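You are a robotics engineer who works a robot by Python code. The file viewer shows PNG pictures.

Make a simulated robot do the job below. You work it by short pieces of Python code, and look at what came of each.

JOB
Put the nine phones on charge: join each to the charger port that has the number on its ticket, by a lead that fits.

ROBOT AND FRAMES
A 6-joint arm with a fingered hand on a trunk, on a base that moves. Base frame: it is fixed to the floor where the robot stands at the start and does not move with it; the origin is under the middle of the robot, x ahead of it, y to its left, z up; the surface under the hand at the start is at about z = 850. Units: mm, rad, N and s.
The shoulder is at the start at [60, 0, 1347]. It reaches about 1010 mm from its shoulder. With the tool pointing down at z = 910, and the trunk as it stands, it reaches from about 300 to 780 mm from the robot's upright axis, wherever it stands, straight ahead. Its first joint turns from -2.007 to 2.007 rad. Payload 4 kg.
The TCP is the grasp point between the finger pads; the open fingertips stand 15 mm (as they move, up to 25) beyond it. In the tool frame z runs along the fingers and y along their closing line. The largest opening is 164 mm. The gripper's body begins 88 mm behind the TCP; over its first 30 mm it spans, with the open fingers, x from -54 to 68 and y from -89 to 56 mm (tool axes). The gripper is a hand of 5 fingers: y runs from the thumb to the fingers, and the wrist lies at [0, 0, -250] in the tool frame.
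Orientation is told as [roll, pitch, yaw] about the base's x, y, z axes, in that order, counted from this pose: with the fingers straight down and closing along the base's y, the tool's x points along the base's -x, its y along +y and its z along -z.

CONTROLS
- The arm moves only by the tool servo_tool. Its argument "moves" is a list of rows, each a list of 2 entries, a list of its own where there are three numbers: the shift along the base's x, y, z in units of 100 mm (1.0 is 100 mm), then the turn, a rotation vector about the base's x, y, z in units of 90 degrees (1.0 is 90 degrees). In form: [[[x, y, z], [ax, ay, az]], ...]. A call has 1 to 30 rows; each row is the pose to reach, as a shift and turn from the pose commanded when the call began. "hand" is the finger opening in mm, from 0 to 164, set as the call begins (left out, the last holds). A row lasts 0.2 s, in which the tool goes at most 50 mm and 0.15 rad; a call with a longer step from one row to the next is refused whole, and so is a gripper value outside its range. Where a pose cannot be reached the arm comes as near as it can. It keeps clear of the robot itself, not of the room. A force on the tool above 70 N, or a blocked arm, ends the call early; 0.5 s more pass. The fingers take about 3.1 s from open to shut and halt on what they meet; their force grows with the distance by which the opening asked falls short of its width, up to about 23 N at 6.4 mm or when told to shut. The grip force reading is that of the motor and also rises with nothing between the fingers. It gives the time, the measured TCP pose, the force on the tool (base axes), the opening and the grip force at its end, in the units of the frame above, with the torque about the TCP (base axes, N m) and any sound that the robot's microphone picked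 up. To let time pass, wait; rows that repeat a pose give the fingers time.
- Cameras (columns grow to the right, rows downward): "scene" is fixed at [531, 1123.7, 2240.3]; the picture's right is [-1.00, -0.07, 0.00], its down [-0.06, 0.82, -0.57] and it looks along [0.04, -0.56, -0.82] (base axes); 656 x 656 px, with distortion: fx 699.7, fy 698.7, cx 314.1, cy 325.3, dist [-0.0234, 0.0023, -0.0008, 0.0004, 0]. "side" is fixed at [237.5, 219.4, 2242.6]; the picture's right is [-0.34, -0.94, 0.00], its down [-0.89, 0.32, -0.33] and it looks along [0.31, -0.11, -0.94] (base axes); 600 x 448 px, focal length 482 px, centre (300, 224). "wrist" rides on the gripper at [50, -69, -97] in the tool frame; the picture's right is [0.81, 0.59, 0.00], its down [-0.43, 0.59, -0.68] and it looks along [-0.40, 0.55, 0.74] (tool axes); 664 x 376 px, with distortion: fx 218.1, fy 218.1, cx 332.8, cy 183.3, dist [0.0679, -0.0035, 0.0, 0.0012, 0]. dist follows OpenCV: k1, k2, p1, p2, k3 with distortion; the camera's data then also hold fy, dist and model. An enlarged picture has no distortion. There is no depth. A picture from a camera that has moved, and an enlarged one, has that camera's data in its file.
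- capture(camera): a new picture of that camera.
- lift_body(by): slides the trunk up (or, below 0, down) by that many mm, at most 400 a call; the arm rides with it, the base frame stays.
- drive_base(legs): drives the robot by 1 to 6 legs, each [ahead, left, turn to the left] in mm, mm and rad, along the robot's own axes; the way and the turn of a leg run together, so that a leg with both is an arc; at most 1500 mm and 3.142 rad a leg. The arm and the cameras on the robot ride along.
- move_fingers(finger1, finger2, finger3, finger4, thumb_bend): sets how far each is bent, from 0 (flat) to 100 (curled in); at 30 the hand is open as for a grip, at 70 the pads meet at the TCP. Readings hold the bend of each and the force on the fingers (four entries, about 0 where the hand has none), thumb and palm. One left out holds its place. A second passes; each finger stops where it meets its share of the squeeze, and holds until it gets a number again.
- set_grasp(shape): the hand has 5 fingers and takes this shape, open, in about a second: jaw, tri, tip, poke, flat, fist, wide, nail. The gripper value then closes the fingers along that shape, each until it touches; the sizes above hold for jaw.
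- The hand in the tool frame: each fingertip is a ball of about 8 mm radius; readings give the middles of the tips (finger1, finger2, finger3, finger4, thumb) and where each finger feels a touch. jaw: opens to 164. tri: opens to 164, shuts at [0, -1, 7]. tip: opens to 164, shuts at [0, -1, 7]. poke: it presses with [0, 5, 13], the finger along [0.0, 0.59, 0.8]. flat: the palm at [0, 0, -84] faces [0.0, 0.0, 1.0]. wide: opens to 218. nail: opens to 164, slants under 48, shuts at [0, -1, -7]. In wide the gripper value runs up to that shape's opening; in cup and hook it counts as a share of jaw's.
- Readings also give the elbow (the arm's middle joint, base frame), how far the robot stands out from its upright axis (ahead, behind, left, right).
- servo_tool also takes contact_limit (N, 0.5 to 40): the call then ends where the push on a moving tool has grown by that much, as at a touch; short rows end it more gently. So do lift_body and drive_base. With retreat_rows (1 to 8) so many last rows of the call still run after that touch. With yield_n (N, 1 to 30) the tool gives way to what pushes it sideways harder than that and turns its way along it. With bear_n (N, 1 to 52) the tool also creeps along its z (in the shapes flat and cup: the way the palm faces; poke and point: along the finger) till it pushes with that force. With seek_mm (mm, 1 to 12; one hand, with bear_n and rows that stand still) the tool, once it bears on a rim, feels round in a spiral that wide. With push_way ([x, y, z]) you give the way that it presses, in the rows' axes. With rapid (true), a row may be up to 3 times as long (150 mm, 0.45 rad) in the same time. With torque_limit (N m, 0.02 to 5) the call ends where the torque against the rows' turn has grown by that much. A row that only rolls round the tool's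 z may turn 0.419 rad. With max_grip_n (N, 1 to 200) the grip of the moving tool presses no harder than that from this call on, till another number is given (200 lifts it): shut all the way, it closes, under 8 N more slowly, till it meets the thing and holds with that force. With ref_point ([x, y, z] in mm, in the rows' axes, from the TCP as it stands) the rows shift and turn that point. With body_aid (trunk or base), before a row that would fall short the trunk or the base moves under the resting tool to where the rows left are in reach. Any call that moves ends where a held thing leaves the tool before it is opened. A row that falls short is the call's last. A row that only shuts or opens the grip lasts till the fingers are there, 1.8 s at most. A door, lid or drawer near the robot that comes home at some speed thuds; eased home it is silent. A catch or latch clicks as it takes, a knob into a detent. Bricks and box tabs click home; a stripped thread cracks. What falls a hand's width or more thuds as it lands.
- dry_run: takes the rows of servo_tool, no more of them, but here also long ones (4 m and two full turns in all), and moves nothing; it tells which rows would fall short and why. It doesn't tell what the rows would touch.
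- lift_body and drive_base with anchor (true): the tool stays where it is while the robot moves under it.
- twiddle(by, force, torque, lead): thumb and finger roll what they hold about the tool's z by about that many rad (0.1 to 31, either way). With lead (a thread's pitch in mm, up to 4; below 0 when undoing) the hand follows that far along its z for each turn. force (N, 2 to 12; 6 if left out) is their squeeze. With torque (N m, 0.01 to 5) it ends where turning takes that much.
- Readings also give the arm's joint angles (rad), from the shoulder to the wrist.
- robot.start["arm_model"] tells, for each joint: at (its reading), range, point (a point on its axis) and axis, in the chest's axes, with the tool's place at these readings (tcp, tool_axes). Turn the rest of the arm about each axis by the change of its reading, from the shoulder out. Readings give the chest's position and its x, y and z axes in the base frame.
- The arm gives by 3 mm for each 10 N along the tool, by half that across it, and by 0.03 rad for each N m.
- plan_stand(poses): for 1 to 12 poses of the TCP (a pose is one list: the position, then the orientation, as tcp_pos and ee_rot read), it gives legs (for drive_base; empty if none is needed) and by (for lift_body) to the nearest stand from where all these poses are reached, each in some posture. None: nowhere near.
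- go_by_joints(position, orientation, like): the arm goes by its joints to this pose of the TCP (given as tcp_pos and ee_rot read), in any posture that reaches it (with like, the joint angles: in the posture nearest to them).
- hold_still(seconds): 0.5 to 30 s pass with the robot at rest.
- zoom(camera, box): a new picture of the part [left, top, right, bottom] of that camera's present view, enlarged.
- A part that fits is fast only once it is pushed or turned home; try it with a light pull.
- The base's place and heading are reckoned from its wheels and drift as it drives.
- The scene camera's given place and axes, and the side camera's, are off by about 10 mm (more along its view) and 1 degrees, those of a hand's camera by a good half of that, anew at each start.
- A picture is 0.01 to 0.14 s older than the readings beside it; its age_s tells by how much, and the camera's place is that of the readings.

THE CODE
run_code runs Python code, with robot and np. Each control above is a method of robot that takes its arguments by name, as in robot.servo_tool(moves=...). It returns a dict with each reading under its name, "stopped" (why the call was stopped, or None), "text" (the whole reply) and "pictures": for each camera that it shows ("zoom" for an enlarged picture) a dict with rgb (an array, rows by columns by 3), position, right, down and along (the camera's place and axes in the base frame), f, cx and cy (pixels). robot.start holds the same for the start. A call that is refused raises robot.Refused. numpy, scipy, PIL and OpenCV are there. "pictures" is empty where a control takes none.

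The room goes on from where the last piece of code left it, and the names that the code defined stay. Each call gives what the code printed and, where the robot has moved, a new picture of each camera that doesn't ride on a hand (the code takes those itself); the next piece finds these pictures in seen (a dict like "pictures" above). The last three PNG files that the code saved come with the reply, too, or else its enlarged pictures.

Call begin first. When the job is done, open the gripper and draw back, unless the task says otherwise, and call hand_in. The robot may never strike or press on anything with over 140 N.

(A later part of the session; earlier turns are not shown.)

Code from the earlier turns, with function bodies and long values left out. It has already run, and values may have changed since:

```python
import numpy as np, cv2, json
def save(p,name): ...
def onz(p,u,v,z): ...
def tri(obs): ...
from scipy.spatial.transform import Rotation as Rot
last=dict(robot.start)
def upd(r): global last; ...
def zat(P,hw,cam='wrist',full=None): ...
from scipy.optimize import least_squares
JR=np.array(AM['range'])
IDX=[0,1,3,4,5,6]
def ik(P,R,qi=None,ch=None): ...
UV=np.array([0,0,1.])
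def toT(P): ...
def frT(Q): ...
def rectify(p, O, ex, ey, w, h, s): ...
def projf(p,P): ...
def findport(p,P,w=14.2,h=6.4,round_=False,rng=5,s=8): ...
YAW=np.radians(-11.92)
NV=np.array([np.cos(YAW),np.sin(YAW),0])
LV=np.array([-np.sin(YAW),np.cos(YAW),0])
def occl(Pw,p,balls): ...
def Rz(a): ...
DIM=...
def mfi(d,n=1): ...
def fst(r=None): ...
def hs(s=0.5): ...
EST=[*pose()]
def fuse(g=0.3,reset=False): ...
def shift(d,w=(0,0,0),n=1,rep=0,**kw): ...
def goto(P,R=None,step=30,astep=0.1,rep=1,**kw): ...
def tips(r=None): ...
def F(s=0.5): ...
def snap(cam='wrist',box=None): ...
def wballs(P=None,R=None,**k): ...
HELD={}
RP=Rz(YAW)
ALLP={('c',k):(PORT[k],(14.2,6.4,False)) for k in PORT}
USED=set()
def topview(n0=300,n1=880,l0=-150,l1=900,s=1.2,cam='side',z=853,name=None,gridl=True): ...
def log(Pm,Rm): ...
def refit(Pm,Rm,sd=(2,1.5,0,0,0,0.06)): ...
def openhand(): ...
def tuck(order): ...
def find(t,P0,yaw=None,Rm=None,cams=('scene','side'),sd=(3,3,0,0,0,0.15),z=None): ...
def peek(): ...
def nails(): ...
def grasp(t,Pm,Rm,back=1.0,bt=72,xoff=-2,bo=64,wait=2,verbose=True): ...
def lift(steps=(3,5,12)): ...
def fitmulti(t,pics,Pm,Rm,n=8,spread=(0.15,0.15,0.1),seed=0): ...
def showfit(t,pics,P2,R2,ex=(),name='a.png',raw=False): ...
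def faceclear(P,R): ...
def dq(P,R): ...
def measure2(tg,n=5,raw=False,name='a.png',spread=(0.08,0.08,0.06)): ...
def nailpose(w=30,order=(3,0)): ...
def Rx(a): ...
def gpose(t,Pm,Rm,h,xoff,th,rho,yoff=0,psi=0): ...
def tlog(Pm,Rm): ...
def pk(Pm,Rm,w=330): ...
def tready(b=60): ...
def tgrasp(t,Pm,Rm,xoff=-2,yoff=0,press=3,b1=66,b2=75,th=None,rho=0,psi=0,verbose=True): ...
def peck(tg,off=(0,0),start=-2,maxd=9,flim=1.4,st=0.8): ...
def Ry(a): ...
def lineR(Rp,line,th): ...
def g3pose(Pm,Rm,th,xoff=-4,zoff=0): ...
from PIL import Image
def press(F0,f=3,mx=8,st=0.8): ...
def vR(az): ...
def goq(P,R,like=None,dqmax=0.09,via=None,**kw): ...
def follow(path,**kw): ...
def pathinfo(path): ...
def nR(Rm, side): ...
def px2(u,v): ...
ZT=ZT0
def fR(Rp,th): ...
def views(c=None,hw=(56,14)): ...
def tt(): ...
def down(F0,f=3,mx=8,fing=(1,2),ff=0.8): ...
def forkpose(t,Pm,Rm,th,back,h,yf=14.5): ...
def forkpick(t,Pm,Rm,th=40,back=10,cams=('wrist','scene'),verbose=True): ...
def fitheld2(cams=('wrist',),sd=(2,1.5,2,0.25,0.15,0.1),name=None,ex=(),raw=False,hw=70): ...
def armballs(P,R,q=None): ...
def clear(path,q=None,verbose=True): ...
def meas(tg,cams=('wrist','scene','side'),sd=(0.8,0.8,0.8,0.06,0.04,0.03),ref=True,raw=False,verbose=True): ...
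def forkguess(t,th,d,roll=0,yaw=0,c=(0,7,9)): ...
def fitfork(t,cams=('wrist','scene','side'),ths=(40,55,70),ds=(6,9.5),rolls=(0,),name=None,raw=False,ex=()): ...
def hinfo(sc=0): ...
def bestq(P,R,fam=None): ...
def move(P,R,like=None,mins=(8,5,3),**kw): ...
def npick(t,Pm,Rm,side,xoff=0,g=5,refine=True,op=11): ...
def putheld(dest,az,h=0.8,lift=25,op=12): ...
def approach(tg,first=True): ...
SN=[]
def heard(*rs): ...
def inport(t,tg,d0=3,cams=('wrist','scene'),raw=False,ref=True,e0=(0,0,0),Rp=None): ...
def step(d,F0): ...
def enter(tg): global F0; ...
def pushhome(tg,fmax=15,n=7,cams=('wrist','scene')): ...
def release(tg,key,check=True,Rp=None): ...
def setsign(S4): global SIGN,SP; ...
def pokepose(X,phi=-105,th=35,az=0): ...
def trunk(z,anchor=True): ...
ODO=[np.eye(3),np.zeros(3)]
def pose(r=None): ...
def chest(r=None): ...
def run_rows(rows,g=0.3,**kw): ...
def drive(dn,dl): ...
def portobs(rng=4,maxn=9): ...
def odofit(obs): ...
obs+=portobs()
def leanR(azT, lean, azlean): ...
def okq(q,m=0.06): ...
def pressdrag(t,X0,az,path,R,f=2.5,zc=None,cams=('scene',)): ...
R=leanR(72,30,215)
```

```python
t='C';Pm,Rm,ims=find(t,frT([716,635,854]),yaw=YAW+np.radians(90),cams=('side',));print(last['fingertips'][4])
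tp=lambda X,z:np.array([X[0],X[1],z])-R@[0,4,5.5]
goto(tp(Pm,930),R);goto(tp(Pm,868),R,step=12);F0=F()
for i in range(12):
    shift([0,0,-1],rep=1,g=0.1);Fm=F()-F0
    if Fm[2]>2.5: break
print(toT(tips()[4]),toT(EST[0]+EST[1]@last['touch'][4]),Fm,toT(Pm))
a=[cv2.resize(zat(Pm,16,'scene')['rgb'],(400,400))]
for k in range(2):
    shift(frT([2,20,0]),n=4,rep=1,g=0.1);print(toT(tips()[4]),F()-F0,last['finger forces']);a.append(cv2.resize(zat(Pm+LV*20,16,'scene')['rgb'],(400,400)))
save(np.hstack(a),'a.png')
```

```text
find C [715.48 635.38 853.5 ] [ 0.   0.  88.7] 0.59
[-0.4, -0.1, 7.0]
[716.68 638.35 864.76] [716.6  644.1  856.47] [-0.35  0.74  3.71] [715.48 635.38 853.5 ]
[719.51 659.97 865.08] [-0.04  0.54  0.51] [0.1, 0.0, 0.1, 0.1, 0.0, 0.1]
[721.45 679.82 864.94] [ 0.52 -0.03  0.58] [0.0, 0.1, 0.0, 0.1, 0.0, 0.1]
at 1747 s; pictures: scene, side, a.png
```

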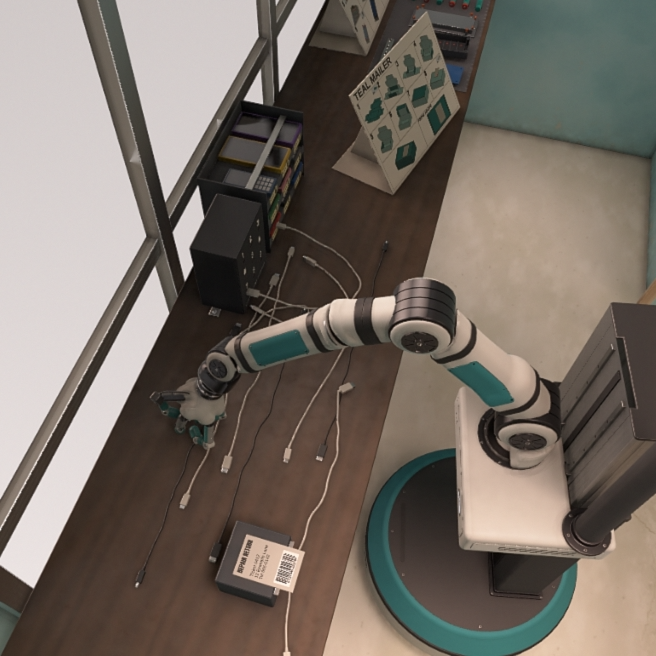

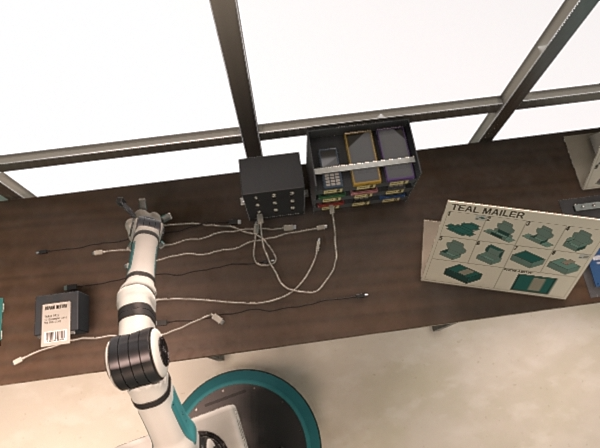

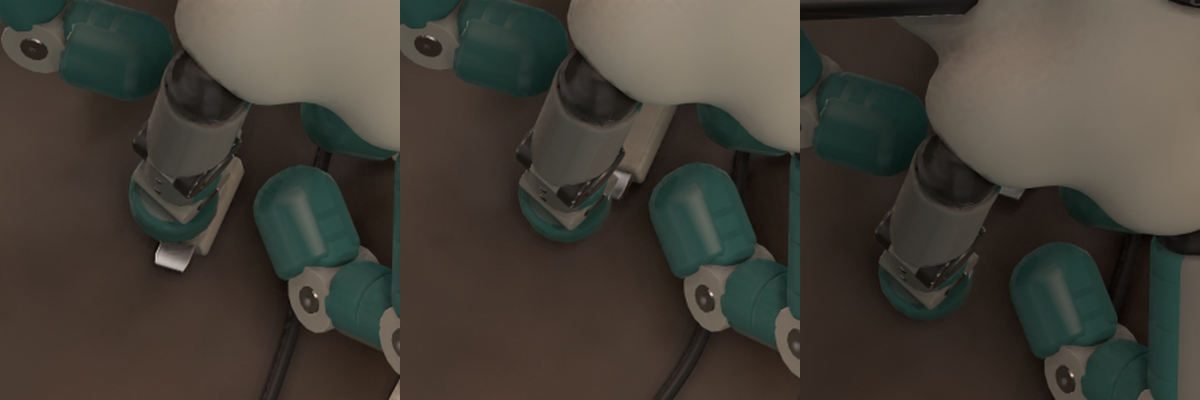

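```python
shift([0,0,90],n=3);move(frT([520,620,1000]),vR(150));upd(robot.set_grasp(shape='nail'))
drive(0,300)
def pickside(Pm,Rm,dests=()):
    best=None
    for side in(1,-1):
        R=nR(Rm,side);q=bestq(Pm+[0,0,60],R)
        if q is None or not okq(q,0.03): continue
        ok=True;qq=q
        for X,az in dests:
            qq,e=ik(frT([X[0],X[1],880]),nR(RP@Rz(np.radians(az)),side),qq);ok&=e<0.5 and okq(qq,0.02)
        c=np.abs(q-np.array(last['joint angles'])).sum()
        if ok and(best is None or c<best[0]): best=(c,side,q)
    return best
def naildrag(t,X0,az,path,side=None,cams=('scene',),op=9,xoff=0,h=22):
    Pm,Rm,ims=find(t,frT([X0[0],X0[1],854]),yaw=YAW+np.radians(az),cams=cams,sd=(4,4,0,0,0,0.15))
    if side is None:
        b=pickside(Pm,Rm,path)
        if b is None: raise RuntimeError('no side')
        side=b[1]
    move(Pm+[0,0,70],nR(Rm,side))
    if last['shape']!='nail': upd(robot.set_grasp(shape='nail'))
    Pm,Rm=npick(t,Pm,Rm,side,op=op,xoff=xoff)
    if last['grip_width']<DIM[t]['W']-4 or last['finger forces'][4]<1: raise RuntimeError('no grip')
    for X,a in path[:-1]:
        R=RP@Rz(np.radians(a))@HELD['R'].T;r=goto(frT([X[0],X[1],ZT+h]),R,step=14,rep=0)
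        if r['stopped']: raise RuntimeError('stop')
    return putheld(path[-1][0],path[-1][1],h=1.5,lift=h)
trunk(1120)
naildrag('C',(716,635),90,[((735,800),85),((742,1010),88)])
topview(290,800,100,1100,s=1.2,cam='side',name='b.png')
```

```text
None [158.7, 805.5, 0.004] [522.38 917.28 999.6 ] []
find C [715.48 635.6  853.5 ] [ 0.   0.  88.1] 0.53
find C [714.09 635.98 853.5 ] [ 0.   0.  88.7] 0.49
down [716.41 636.59 848.02] [0.0, 0.0, 1.8, 0.0, 1.9, 0.0]
held 11.3 [0.0, 2.9, 2.9, 0.0, 5.5, 0.0] None
at 1790 s; pictures: scene, side, b.png
```

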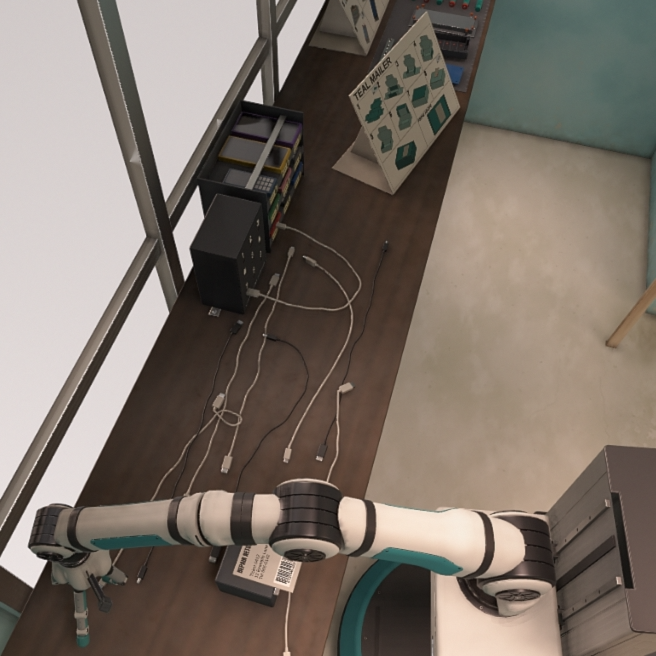

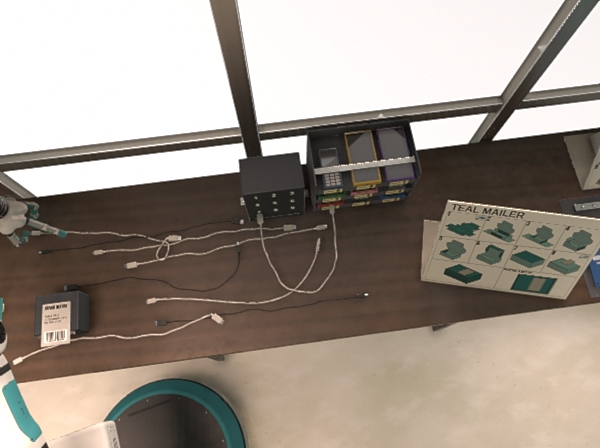

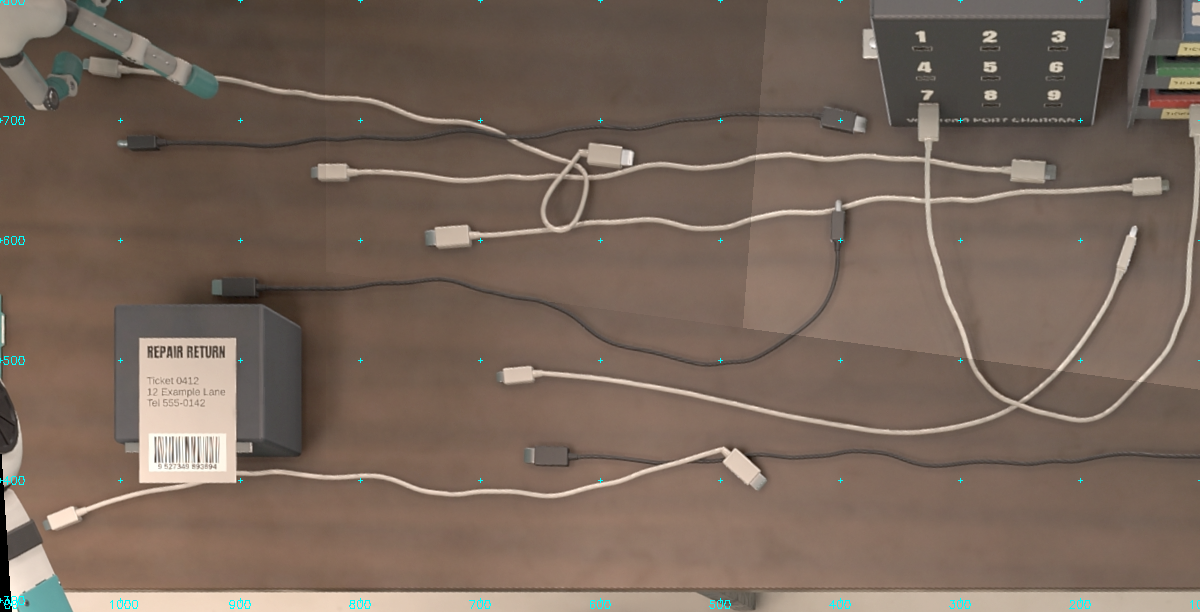

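```python
shift([0,0,30],n=2);move(frT([560,800,960]),EST[1])
naildrag('B',(681,982),90,[((730,965),80),((772,950),75)],h=30)
shift([0,0,20],n=1);goto(frT([560,900,960]))
naildrag('C',(657,822),90,[((655,930),90),((652,1035),90)])
shift([0,0,20],n=1);goto(frT([520,950,990]))
topview(290,820,100,1100,s=1.2,cam='side',name='b.png')
```

```text
follow err 5.4 time: 1794.4
tcp_pos: [711.0, 669.4, 964.8]
ee_rot: [0.002, 0.004, -1.811]
wrist_force: [0.8, 0.2, -0.7]
ft_torque: [0.0, 0.02, 0.02]
grip_width: 23.9
find B [679.4  979.55 854.5 ] [ 0.   0.  91.1] 0.46
follow err 4.6 time: 1796.6
tcp_pos: [863.2, 826.4, 920.9]
ee_rot: [0.002, -0.002, -1.755]
wrist_force: [0.5, 0.4, -0.3]
ft_torque: [0.0, 0.01, 0.0]
grip_width: 23.9
find B [677.86 978.25 854.5 ] [ 0.   0.  89.5] 0.46
down [680.24 979.14 847.72] [0.1, 2.0, 0.7, 0.0, 1.4, 0.0]
held 11.6 [0.0, 1.9, 1.8, 0.0, 3.4, 0.1] None
goto err 5.6 0.004 time: 1813.3
tcp_pos: [951.4, 775.3, 855.7]
ee_rot: [0.002, 0.001, -2.031]
wrist_force: [0.8, -0.3, 9.8]
ft_torque: [0.22, 0.21, -0.04]
grip_width: 11.3
finger_force: 5.1
shape: nail
bend: [17.0, 73.0
find C [657.  822.  853.5] [ 0.  0. 90.] 0.0
find C [652.03 823.07 853.5 ] [ 0.   0.  90.3] 0.44
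down [653.7  822.39 847.78] [0.0, 2.0, 1.2, 0.0, 0.7, 0.0]
held 12.5 [0.0, 2.8, 2.5, 0.0, 5.3, 0.0] None
goto err 5.3 0.016 time: 1839.0
tcp_pos: [851.2, 882.7, 855.3]
ee_rot: [-0.014, 0.013, -1.779]
wrist_force: [-1.4, -1.8, 12.5]
ft_torque: [0.57, 0.32, 0.01]
grip_width: 12.3
finger_force: 4.8
shape: nail
bend: [22.0, 73
at 1846 s; pictures: scene, side, b.png
```

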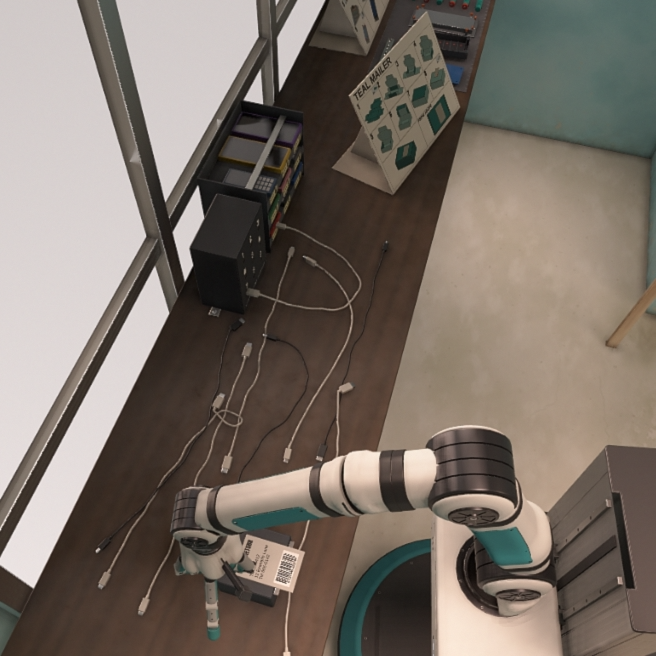

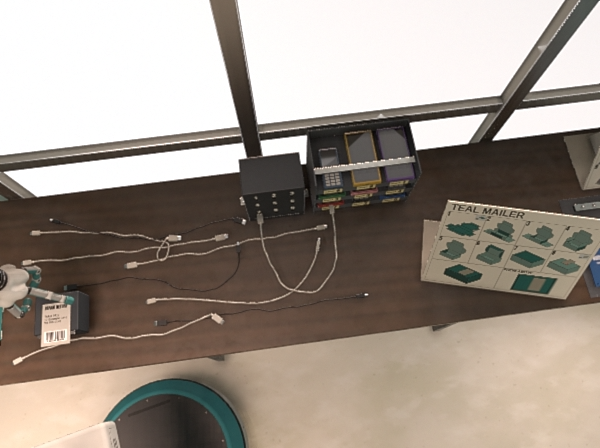

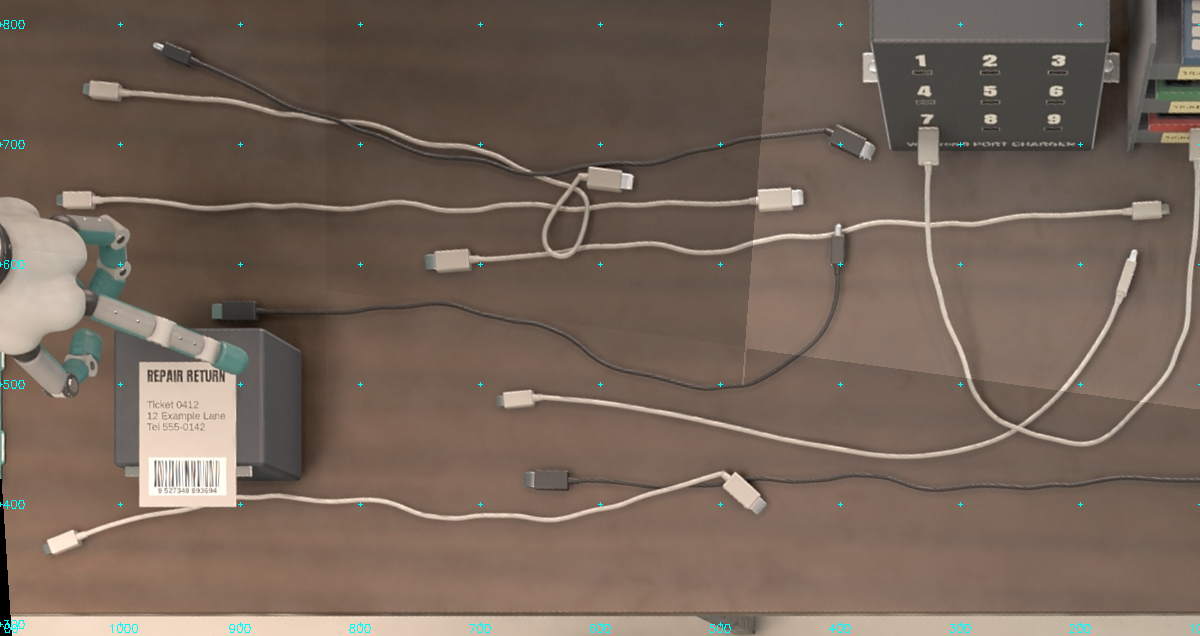

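```python
def putheld(dest,az,h=6,lift=25,op=12):
    Rp=RP@Rz(np.radians(az));R=Rp@HELD['R'].T;c=frT([dest[0],dest[1],ZT+DIM[HELD['t']]['H']/2]);P=c-R@HELD['P'];P[2]=ZT+max(h,6)+2
    goto(np.r_[P[:2],max(ZT+lift,P[2])],R,step=18,astep=0.08)
    goto(P,R,step=6,rep=1);shift([0,0,0],rep=2,hand=DIM[HELD['t']]['W']+op);shift([0,0,60],n=3,rep=1);HELD.clear();return c,Rp
naildrag('A',(603,723),90,[((606,800),90),((612,900),90),((612,1025),90)],cams=('side',),h=36)
shift([0,0,20],n=1);goto(frT([500,900,990]))
naildrag('C',(488,668),90,[((530,740),65),((575,830),75),((582,940),90),((572,1030),92)],cams=('side',),h=40)
shift([0,0,40],n=2);goto(frT([420,1000,1000]))
topview(290,820,100,1100,s=1.2,cam='side',name='b.png')
```

```text
find A [602.01 721.5  854.  ] [ 0.   0.  94.3] 0.52
find A [600.98 722.27 854.  ] [ 0.   0.  93.8] 0.44
down [602.81 722.86 848.49] [0.0, 1.2, 2.1, 0.1, 1.1, 0.0]
held 16.1 [0.1, 2.6, 2.2, 0.1, 4.8, 0.0] None
find C [486.75 667.17 853.5 ] [ 0.   0.  94.8] 0.51
find C [486.47 666.   853.5 ] [ 0.   0.  95.8] 0.51
down [487.7  665.79 848.83] [0.0, 1.7, 0.5, 0.0, 2.1, 0.0]
held 13.5 [0.0, 2.3, 1.6, 0.1, 3.9, 0.0] None
goto err 6.0 0.015 time: 1898.8
tcp_pos: [775.7, 893.1, 861.2]
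ee_rot: [-0.015, -0.006, -1.748]
wrist_force: [14.4, -7.9, 11.5]
ft_torque: [0.51, 1.31, 0.27]
grip_width: 11.3
finger_force: 5.0
shape: nail
bend: [15.0, 7
at 1905 s; pictures: scene, side, b.png
```

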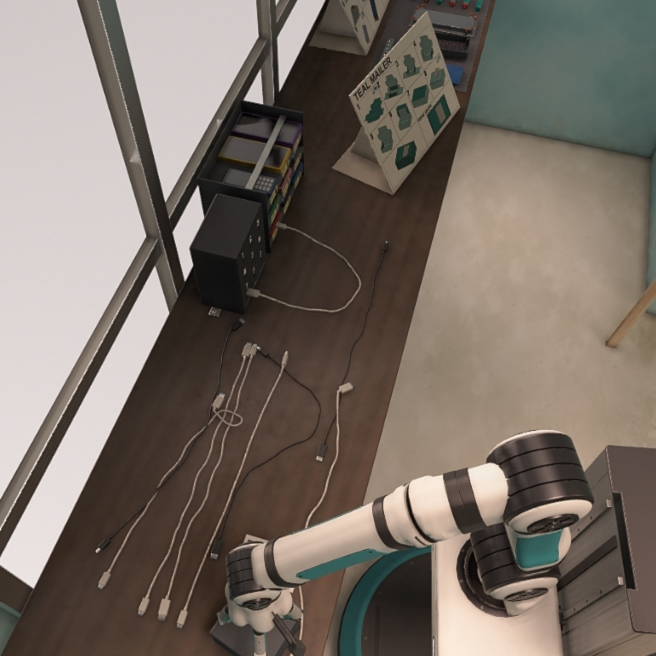

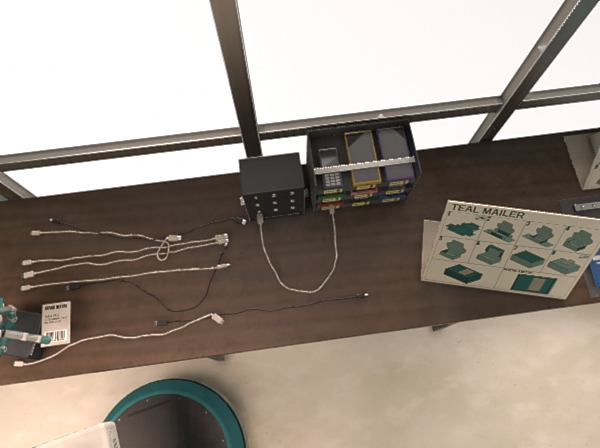

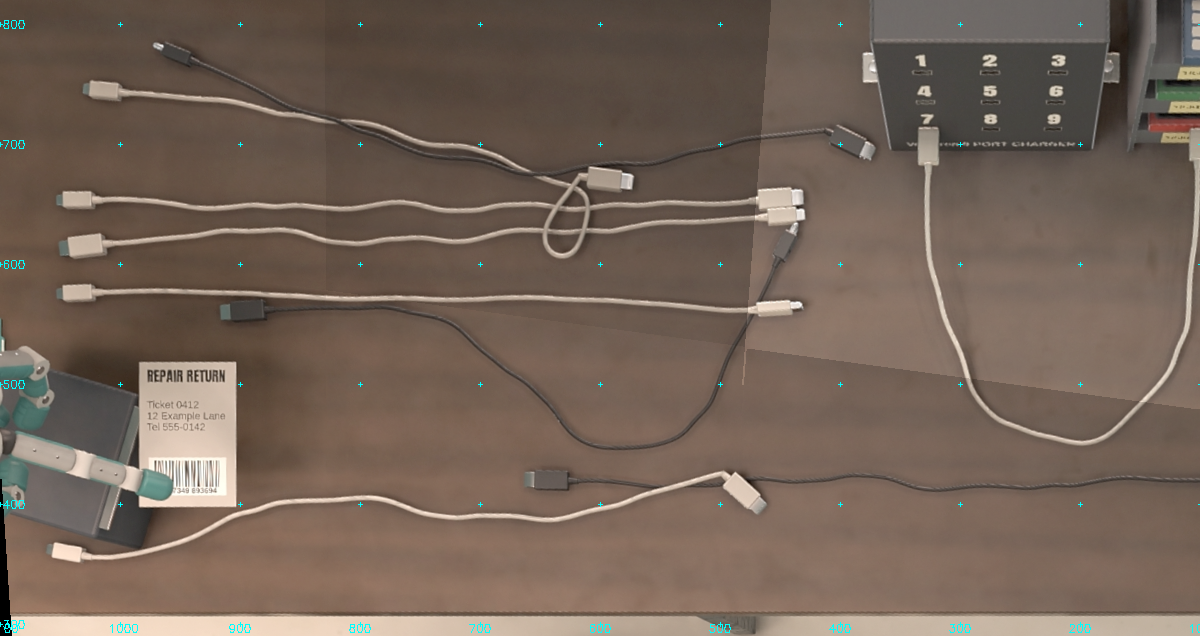

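```python
print(SN[-5:],last['joint angles'])
goto(frT([420,1000,1130]));shift([0,0,0],rep=0,hand=164);hs(2);w=snap()
im,ok=rectify(w,frT([560,1100,851]),-LV,-NV,700,600,1.4);save(im,'a.png')
move(frT([380,700,1130]),vR(180));hs()
save(snap('scene',[150,476,330,656]),'b.png');save(snap('side',[0,260,140,365]),'c.png')
```

```text
['heard: snap'] [-0.232, 0.063, 0.0, 2.171, -0.028, 0.895, 0.44]
follow err 5.6 time: 1915.8
tcp_pos: [512.5, 606.0, 1132.0]
ee_rot: [0.005, -0.004, -1.773]
wrist_force: [-0.2, 0.7, 0.1]
ft_torque: [0.01, 0.01, 0.02]
grip_width: 1
at 1916 s; pictures: scene, side, a.png, b.png, c.png
```

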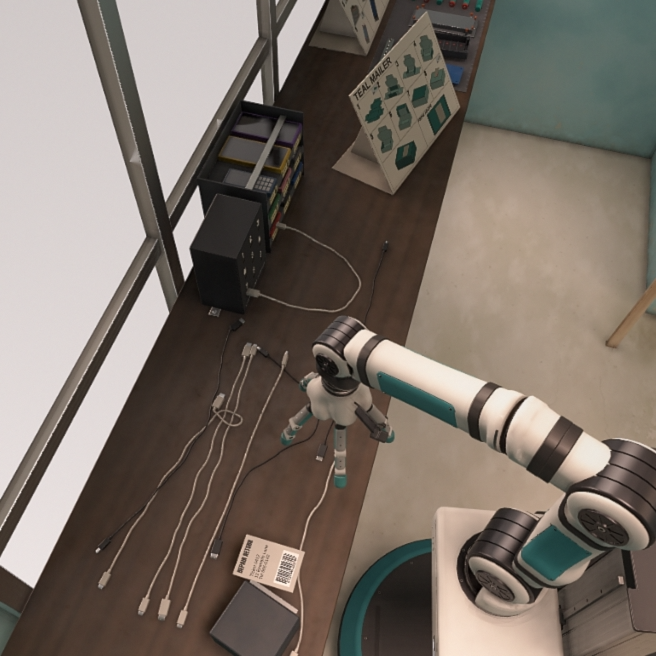

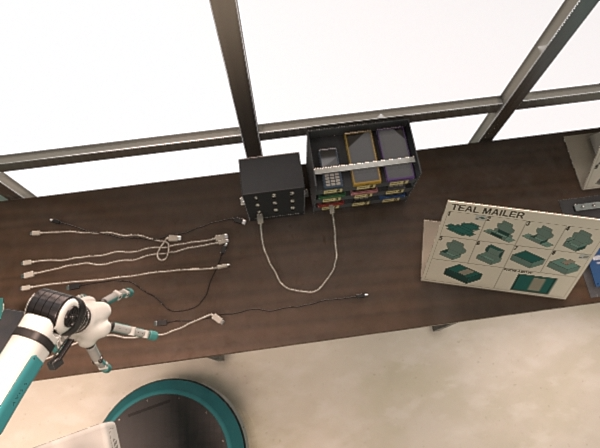

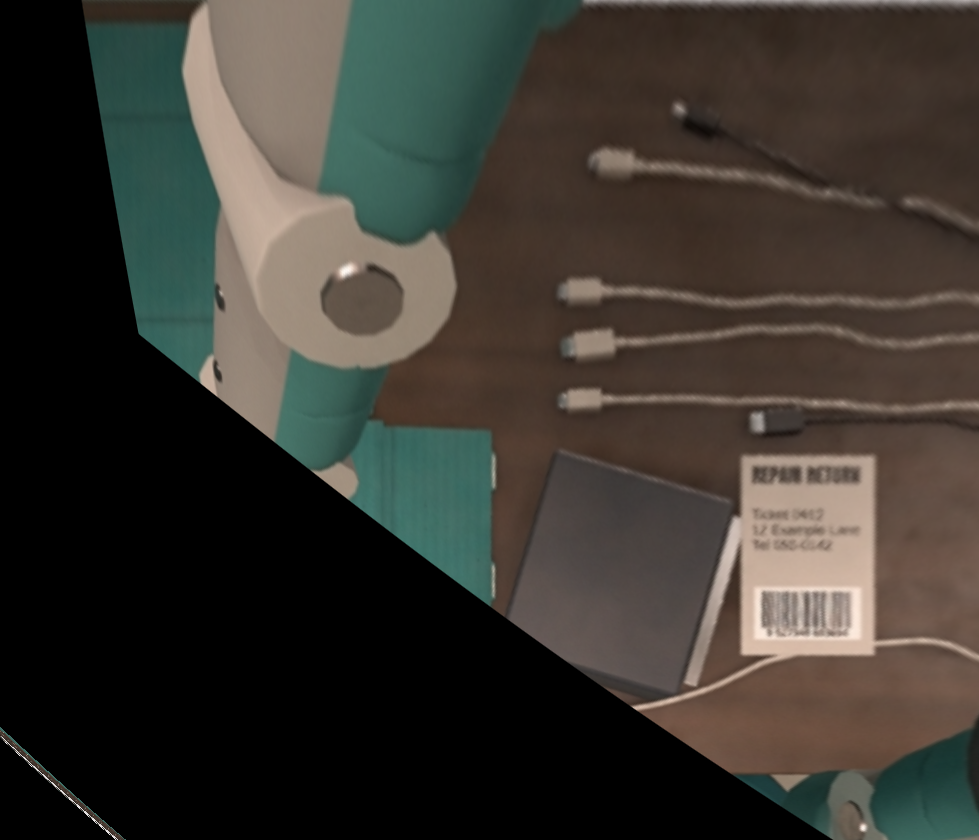

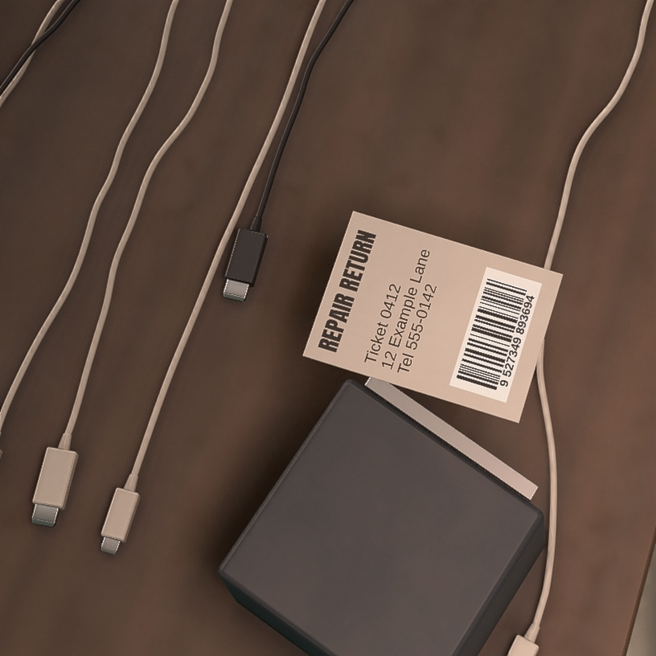

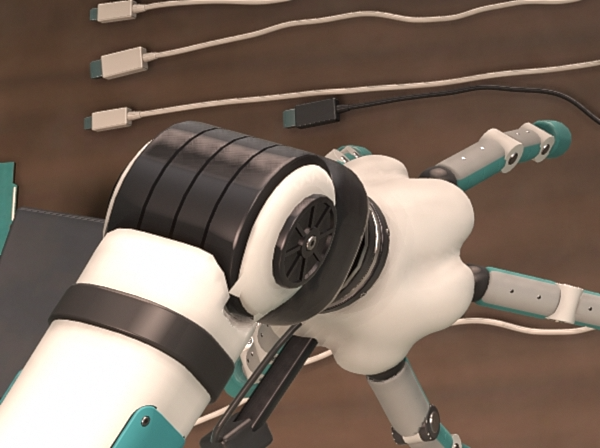

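```python
zs=snap('scene',[150,476,330,656]);O=frT([560,1100,851])
wp=lambda u,v:O-LV*(u-490)/1.4-NV*(v-420)/1.4
C=[]
for (a,b),(u,v) in(((349,380),(732,505)),((221,573),(558,452)),((543,513),(678,693))):
    uv=projf(w,wp(u,v))[0];X,e=tri([(zs,a,b),(w,*uv)]);C.append(toT(X));print(toT(X).round(1),e)
for (a,b),(u,v) in(((353,211),(875,456)),((303,355),(741,456)),((519,422),(741,654))):
    uv=projf(w,wp(u,v))[0];X,e=tri([(zs,a,b),(w,*uv)]);print('label',toT(X).round(1),e)
h=np.mean([c[2] for c in C]);cs=toT(zs['position'])
print('original',[(cs+(np.array([n,l,853.])-cs)*(cs[2]-h)/(cs[2]-853)).round(1) for n,l in((540,953),(540,831),(428,831),(428,953))])
PC=(C[1]+C[2])/2;v=C[0]-C[1];print('centre',PC,'front az',np.degrees(np.arctan2(v[1],v[0])),np.linalg.norm(v),np.linalg.norm(C[2]-C[0]))
Image.fromarray(robot.start['pictures']['scene']['rgb'][476:656,150:330]).resize((656,656),Image.BICUBIC).save('a.png')
```

```text
[476.5 947.  908.6] [0.5, 0.5]
[ 504.9 1051.6  915.3] [0.0, 0.0]
[362.6 982.2 922.1] [0.2, 0.2]
label [500.7 868.3 920.5] [1.0, 1.0]
label [501.9 944.1 916.6] [0.1, 0.1]
label [386.6 943.1 913.8] [0.8, 0.8]
original [array([528.1, 964.5, 915.3]), array([528.1, 848. , 915.3]), array([421.1, 848. , 915.3]), array([421.1, 964.5, 915.3])]
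centre [ 433.74 1016.91  918.69] front az -105.20764565536184 108.56748929988038 120.00737746243273
at 1916 s; pictures: a.png
```

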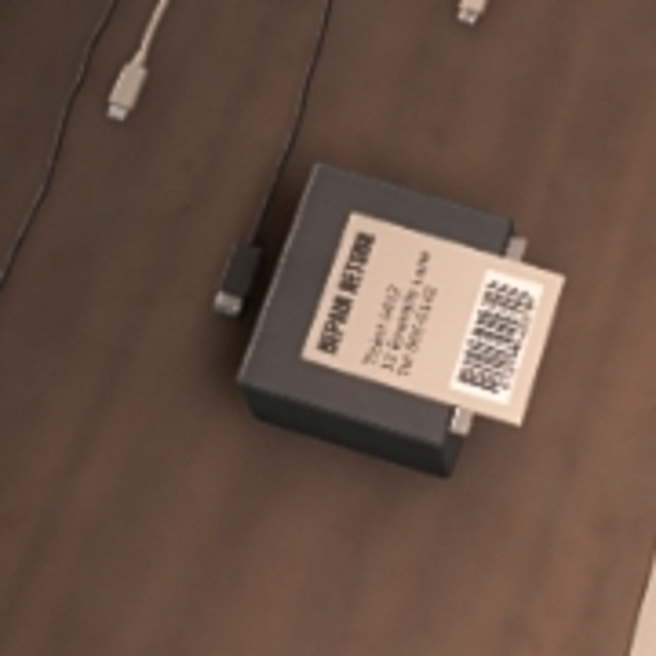

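```python
goto(frT([430,900,1060]));move(frT([434,1017,1030]),vR(-15.2));upd(robot.set_grasp(shape='jaw'));mfi({i:30 for i in range(5)})
tuck([3,0]);mfi({1:28,2:28,4:28});fst()
R=vR(-15.2);cen=lambda n,l,z,R:frT([n,l,z])+R@[0,8,0]   # the middle between thumb and fingers is at y=-8
goto(cen(434,1017,950,R),R);r=goto(cen(434,1017,905,R),R,step=8,contact_limit=4);print(r['stopped'],last['finger forces'])
z1=zat(frT([434,1017,900]),60,'scene')
if not r['stopped']:
    mfi({1:52,2:52,4:52},2);fst();print(F())
save(np.hstack([cv2.resize(z1['rgb'],(500,500)),cv2.resize(snap()['rgb'],(883,500))]),'a.png')
```

```text
[77.0, 28.0, 28.0, 94.0, 30.0] [[-4.5, 1.8, -3.5], [53.7, 75.1, 6.3], [-54.4, 74.5, 6.1], [21.3, 6.8, -33.2], [-0.1, -98.8, 2.7]] [0.0, 0.1, 0.0, 0.0, 0.0, 0.0] 0.1 86.3
STOP stopped in row 5: the force on the tool changed by as much as was asked; the commanded pose now lies on the row's line, as far along as the tool got
stopped in row 5: the force on the tool changed by as much as was asked; the commanded pose now lies on the row's line, as far along as the tool got [0.0, 0.0, 0.0, 0.0, 0.0, 0.0]
at 1947 s; pictures: scene, side, a.png
```

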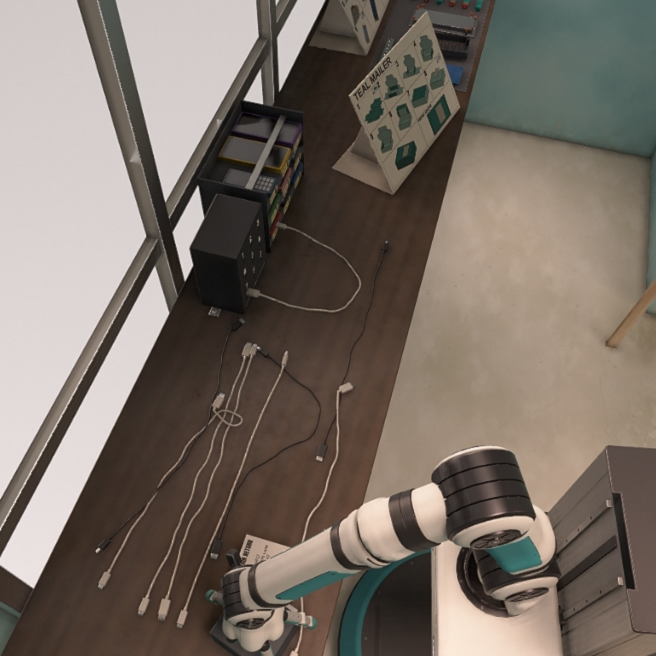

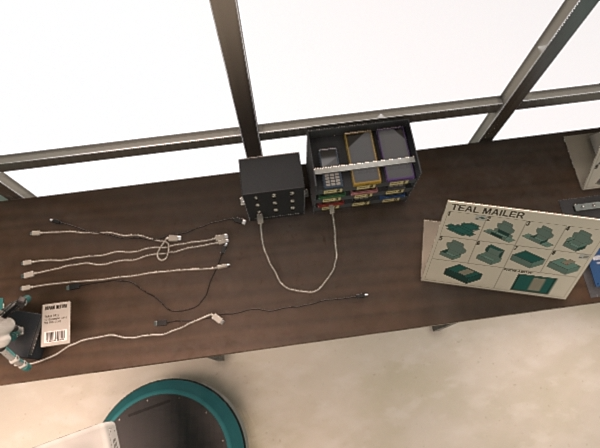

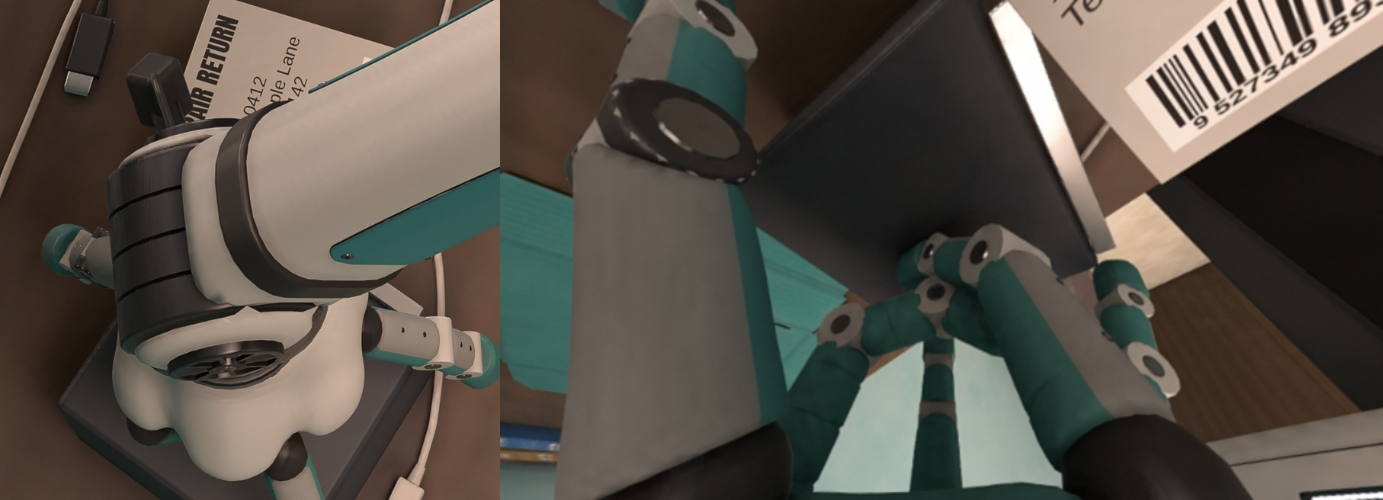

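```python
shift([0,0,45],n=3,rep=1,max_grip_n=200);mfi({0:55},2);tuck([3,0]);fst()
if last['bend'][0]>86:
    r=goto(cen(434,1017,940,R),R);r=goto(cen(434,1017,905,R),R,step=8,contact_limit=4);print(r['stopped'],toT(EST[0]))
    if not r['stopped']:
        mfi({1:52,2:52,4:52},2);fst();print(F())
save(snap(),'a.png')
```

```text
[89.0, 28.0, 28.0, 100.0, 30.0] [[-14.0, 4.1, -27.6], [53.7, 75.1, 6.3], [-54.4, 74.5, 6.1], [21.2, 6.7, -50.8], [-0.1, -98.3, 3.4]] [0.0, 0.0, 0.0, 0.0, 0.0, 0.0] 0.1 92.8
STOP stopped in row 6: the force on the tool changed by as much as was asked; the commanded pose now lies on the row's line, as far along as the tool got
stopped in row 6: the force on the tool changed by as much as was asked; the commanded pose now lies on the row's line, as far along as the tool got [ 427.15 1020.18  909.5 ]
at 1959 s; pictures: scene, side, a.png
```

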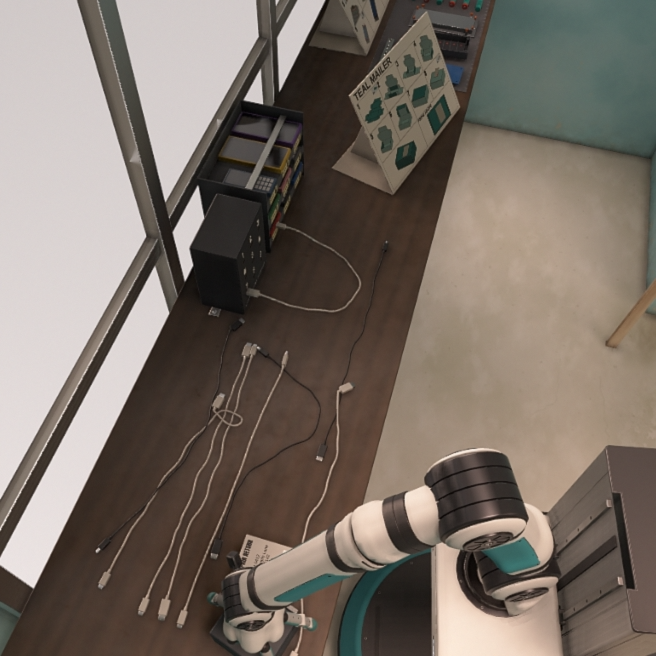

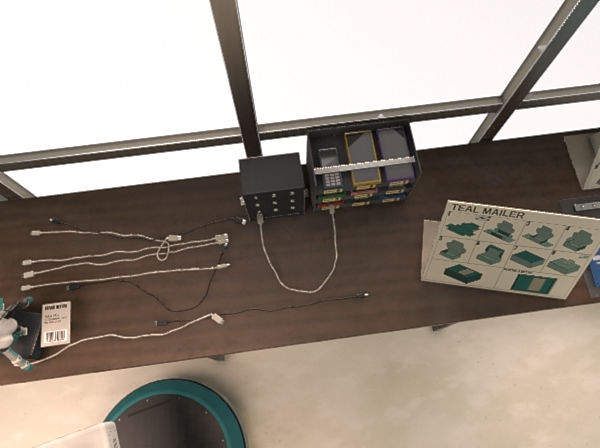

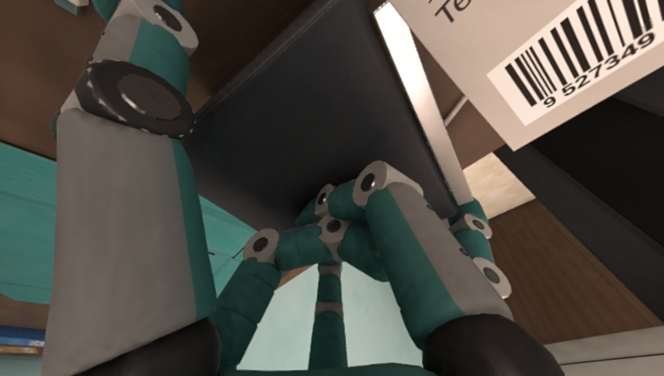

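```python
shift([0,0,1.5],rep=1);mfi({1:52,2:52,4:52},2);fst();F0=F();print(F0)
T=tips();c0=frT([434,1017,0]);z=EST[0][2];off=EST[1].T@(np.r_[c0[:2],z]-EST[0])
for az,n,l in((-30,440,1013),(-45,448,1011),(-60,456,1012),(-75,464,1018),(-90,472,1026)):
    R=vR(az);r=goto(frT([n,l,z])-R@off,R,step=4,astep=0.045,rep=0);print(az,r['stopped'],last['finger forces'],np.round(last['wrist_force'],1))
    if r['stopped'] or last['finger forces'][4]<1: break
hs();mfi({1:33,2:33,4:36},1);shift([0,0,70],n=4,rep=1)
move(frT([330,1060,1080]),vR(-90))
save(snap(),'a.png');save(snap('side',[0,260,140,365]),'c.png')
```

```text
[90.0, 34.0, 36.0, 100.0, 49.0] [[-14.5, 4.2, -27.8], [44.2, 67.7, 8.5], [-42.1, 66.1, 9.0], [21.5, 6.8, -52.3], [-0.3, -65.1, 9.5]] [0.0, 5.8, 6.1, 0.0, 23.3, 0.0] 17.4 65.8
[ 9.14 -4.63  0.2 ]
-30 None [0.0, 5.0, 14.0, 0.0, 20.1, 0.0] [-2.1  1.4  0. ]
-45 None [0.1, 6.2, 15.3, 0.0, 17.9, 0.0] [-6.3 -0.1 -0.4]
-60 None [0.1, 5.6, 15.6, 0.0, 17.3, 0.0] [-7.7  2.   0.2]
-75 None [0.1, 4.6, 15.2, 0.0, 17.7, 0.1] [-8.2  0.7 -0.3]
-90 None [0.0, 3.8, 13.5, 0.0, 20.5, 0.1] [-11.1  -3.2  -0.5]
at 1975 s; pictures: scene, side, a.png, c.png
```

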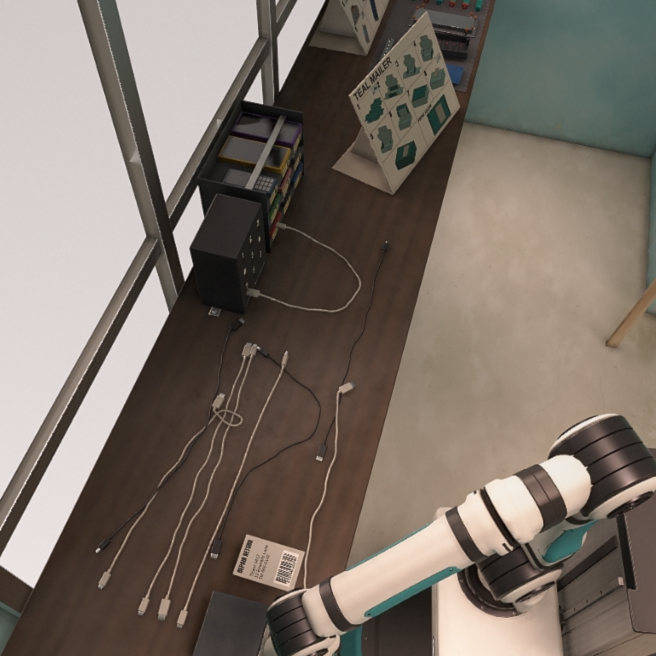

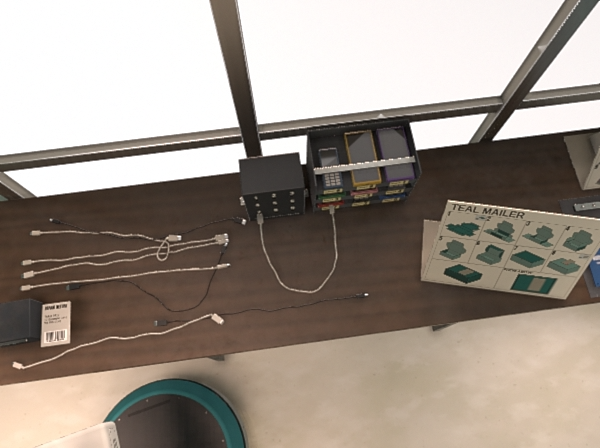

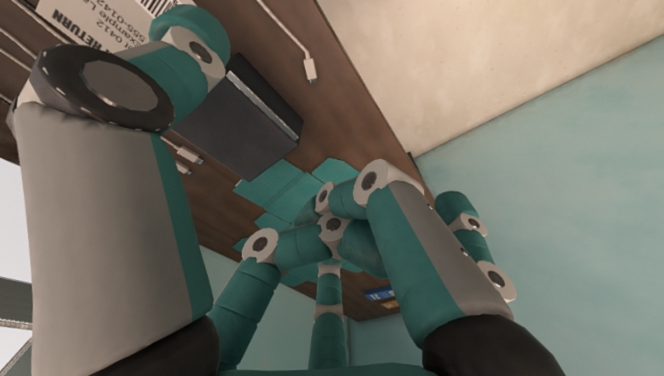

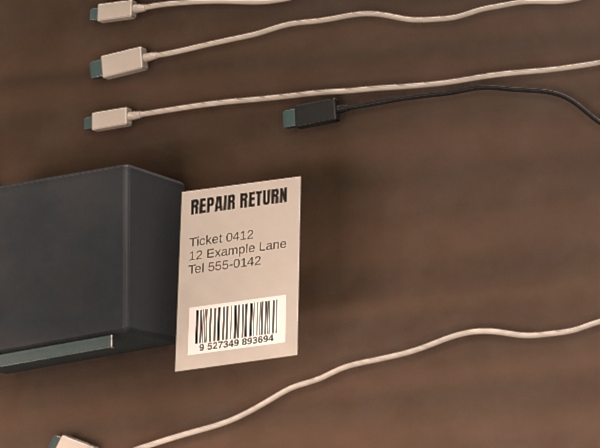

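```python
zs=snap('side',[0,260,140,365]);a,b=toT(onz(zs,128,166,916)),toT(onz(zs,127,328,916));print(a,b,np.degrees(np.arctan2(*(a-b)[[1,0]])))
cn=(a[0]+b[0])/2;cl=(a[1]+b[1])/2+58
openhand();upd(robot.set_grasp(shape='fist'))
R=vR(90);move(frT([cn,cl+60+85,1000]),R);goto(frT([cn,cl+60+85,868]),R,step=15);F0=F()
r=shift(-LV*45,n=9,contact_limit=4);print(r['stopped'],toT(EST[0]),F()-F0)
l0=toT(EST[0])[1]
r=shift(frT([(474.5-cn)*0.5,-(cl-906)*0.5,0]),n=12,rep=1);print(r['stopped'],F()-F0,toT(EST[0]))
save(snap('side',[0,260,140,365]),'c.png')
```

```text
[524.92 987.02 916.  ] [419.41 982.77 916.  ] 2.305921755166927
stopped in row 8: the force on the tool changed by as much as was asked; the commanded pose now lies on the row's line, as far along as the tool got [ 472.96 1153.57  870.7 ] [0.25 0.11 0.02]
None [ 0.5  11.45  1.74] [ 474.46 1085.89  870.1 ]
at 2004 s; pictures: scene, side, c.png
```

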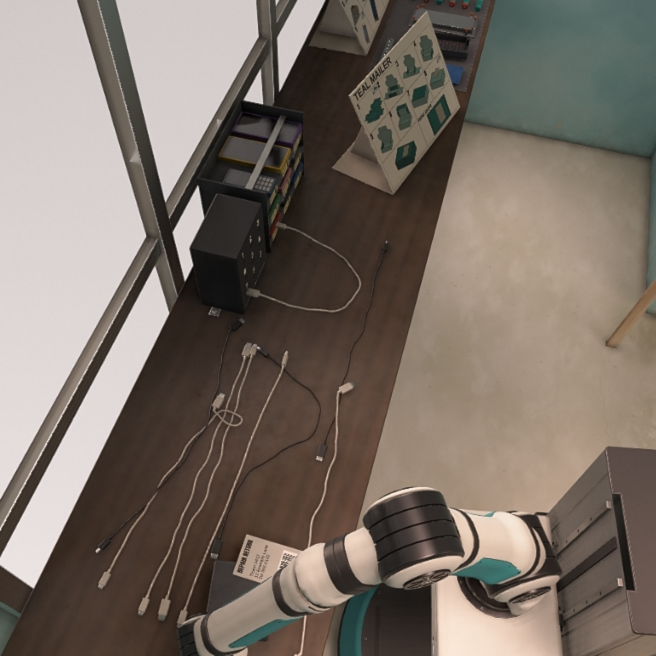

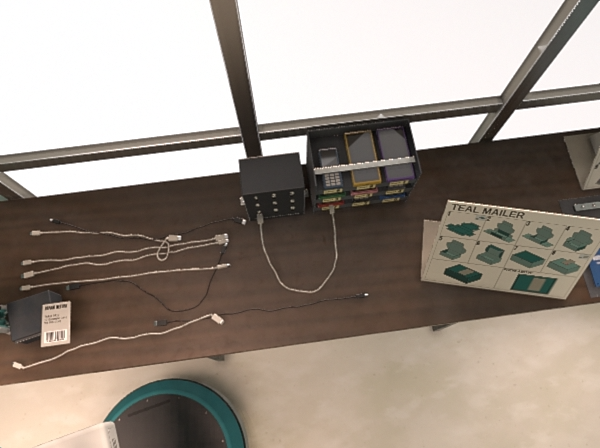

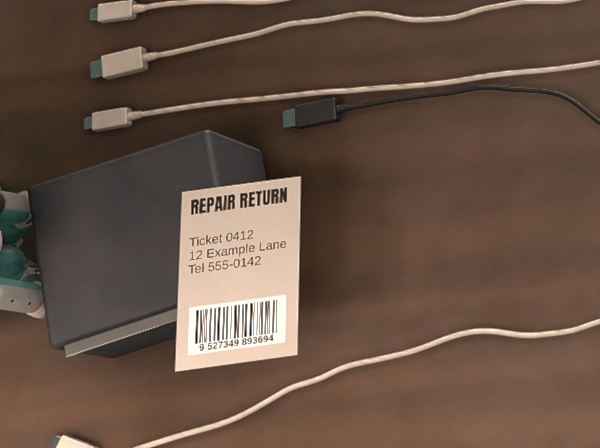

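```python
zs=snap('side',[0,260,140,365]);A_,B_,C_=[toT(onz(zs,u,v,916)) for u,v in((30,186),(207,131),(51,349))]
cc=(B_+C_)/2;v=A_-C_;print(A_,B_,C_,cc,np.degrees(np.arctan2(v[1],v[0])))
shift(LV*14,n=2);R=vR(86);goto(frT([cc[0]+8,toT(EST[0])[1],868]),R,step=6)
r=shift(frT([(474.5-cc[0])*0.6,-(cc[1]-906)*0.6-12,0]),n=10,rep=1);print(r['stopped'],F()-F0,toT(EST[0]))
save(snap('side',[0,260,140,365]),'c.png')
```

```text
[ 520.18 1050.07  916.  ] [541.45 936.36 916.  ] [ 412.6  1030.29  916.  ] [477.02 983.32 916.  ] 10.418392818803735
None [ 1.67 10.35 -0.36] [ 483.43 1042.46  867.9 ]
at 2009 s; pictures: scene, side, c.png
```

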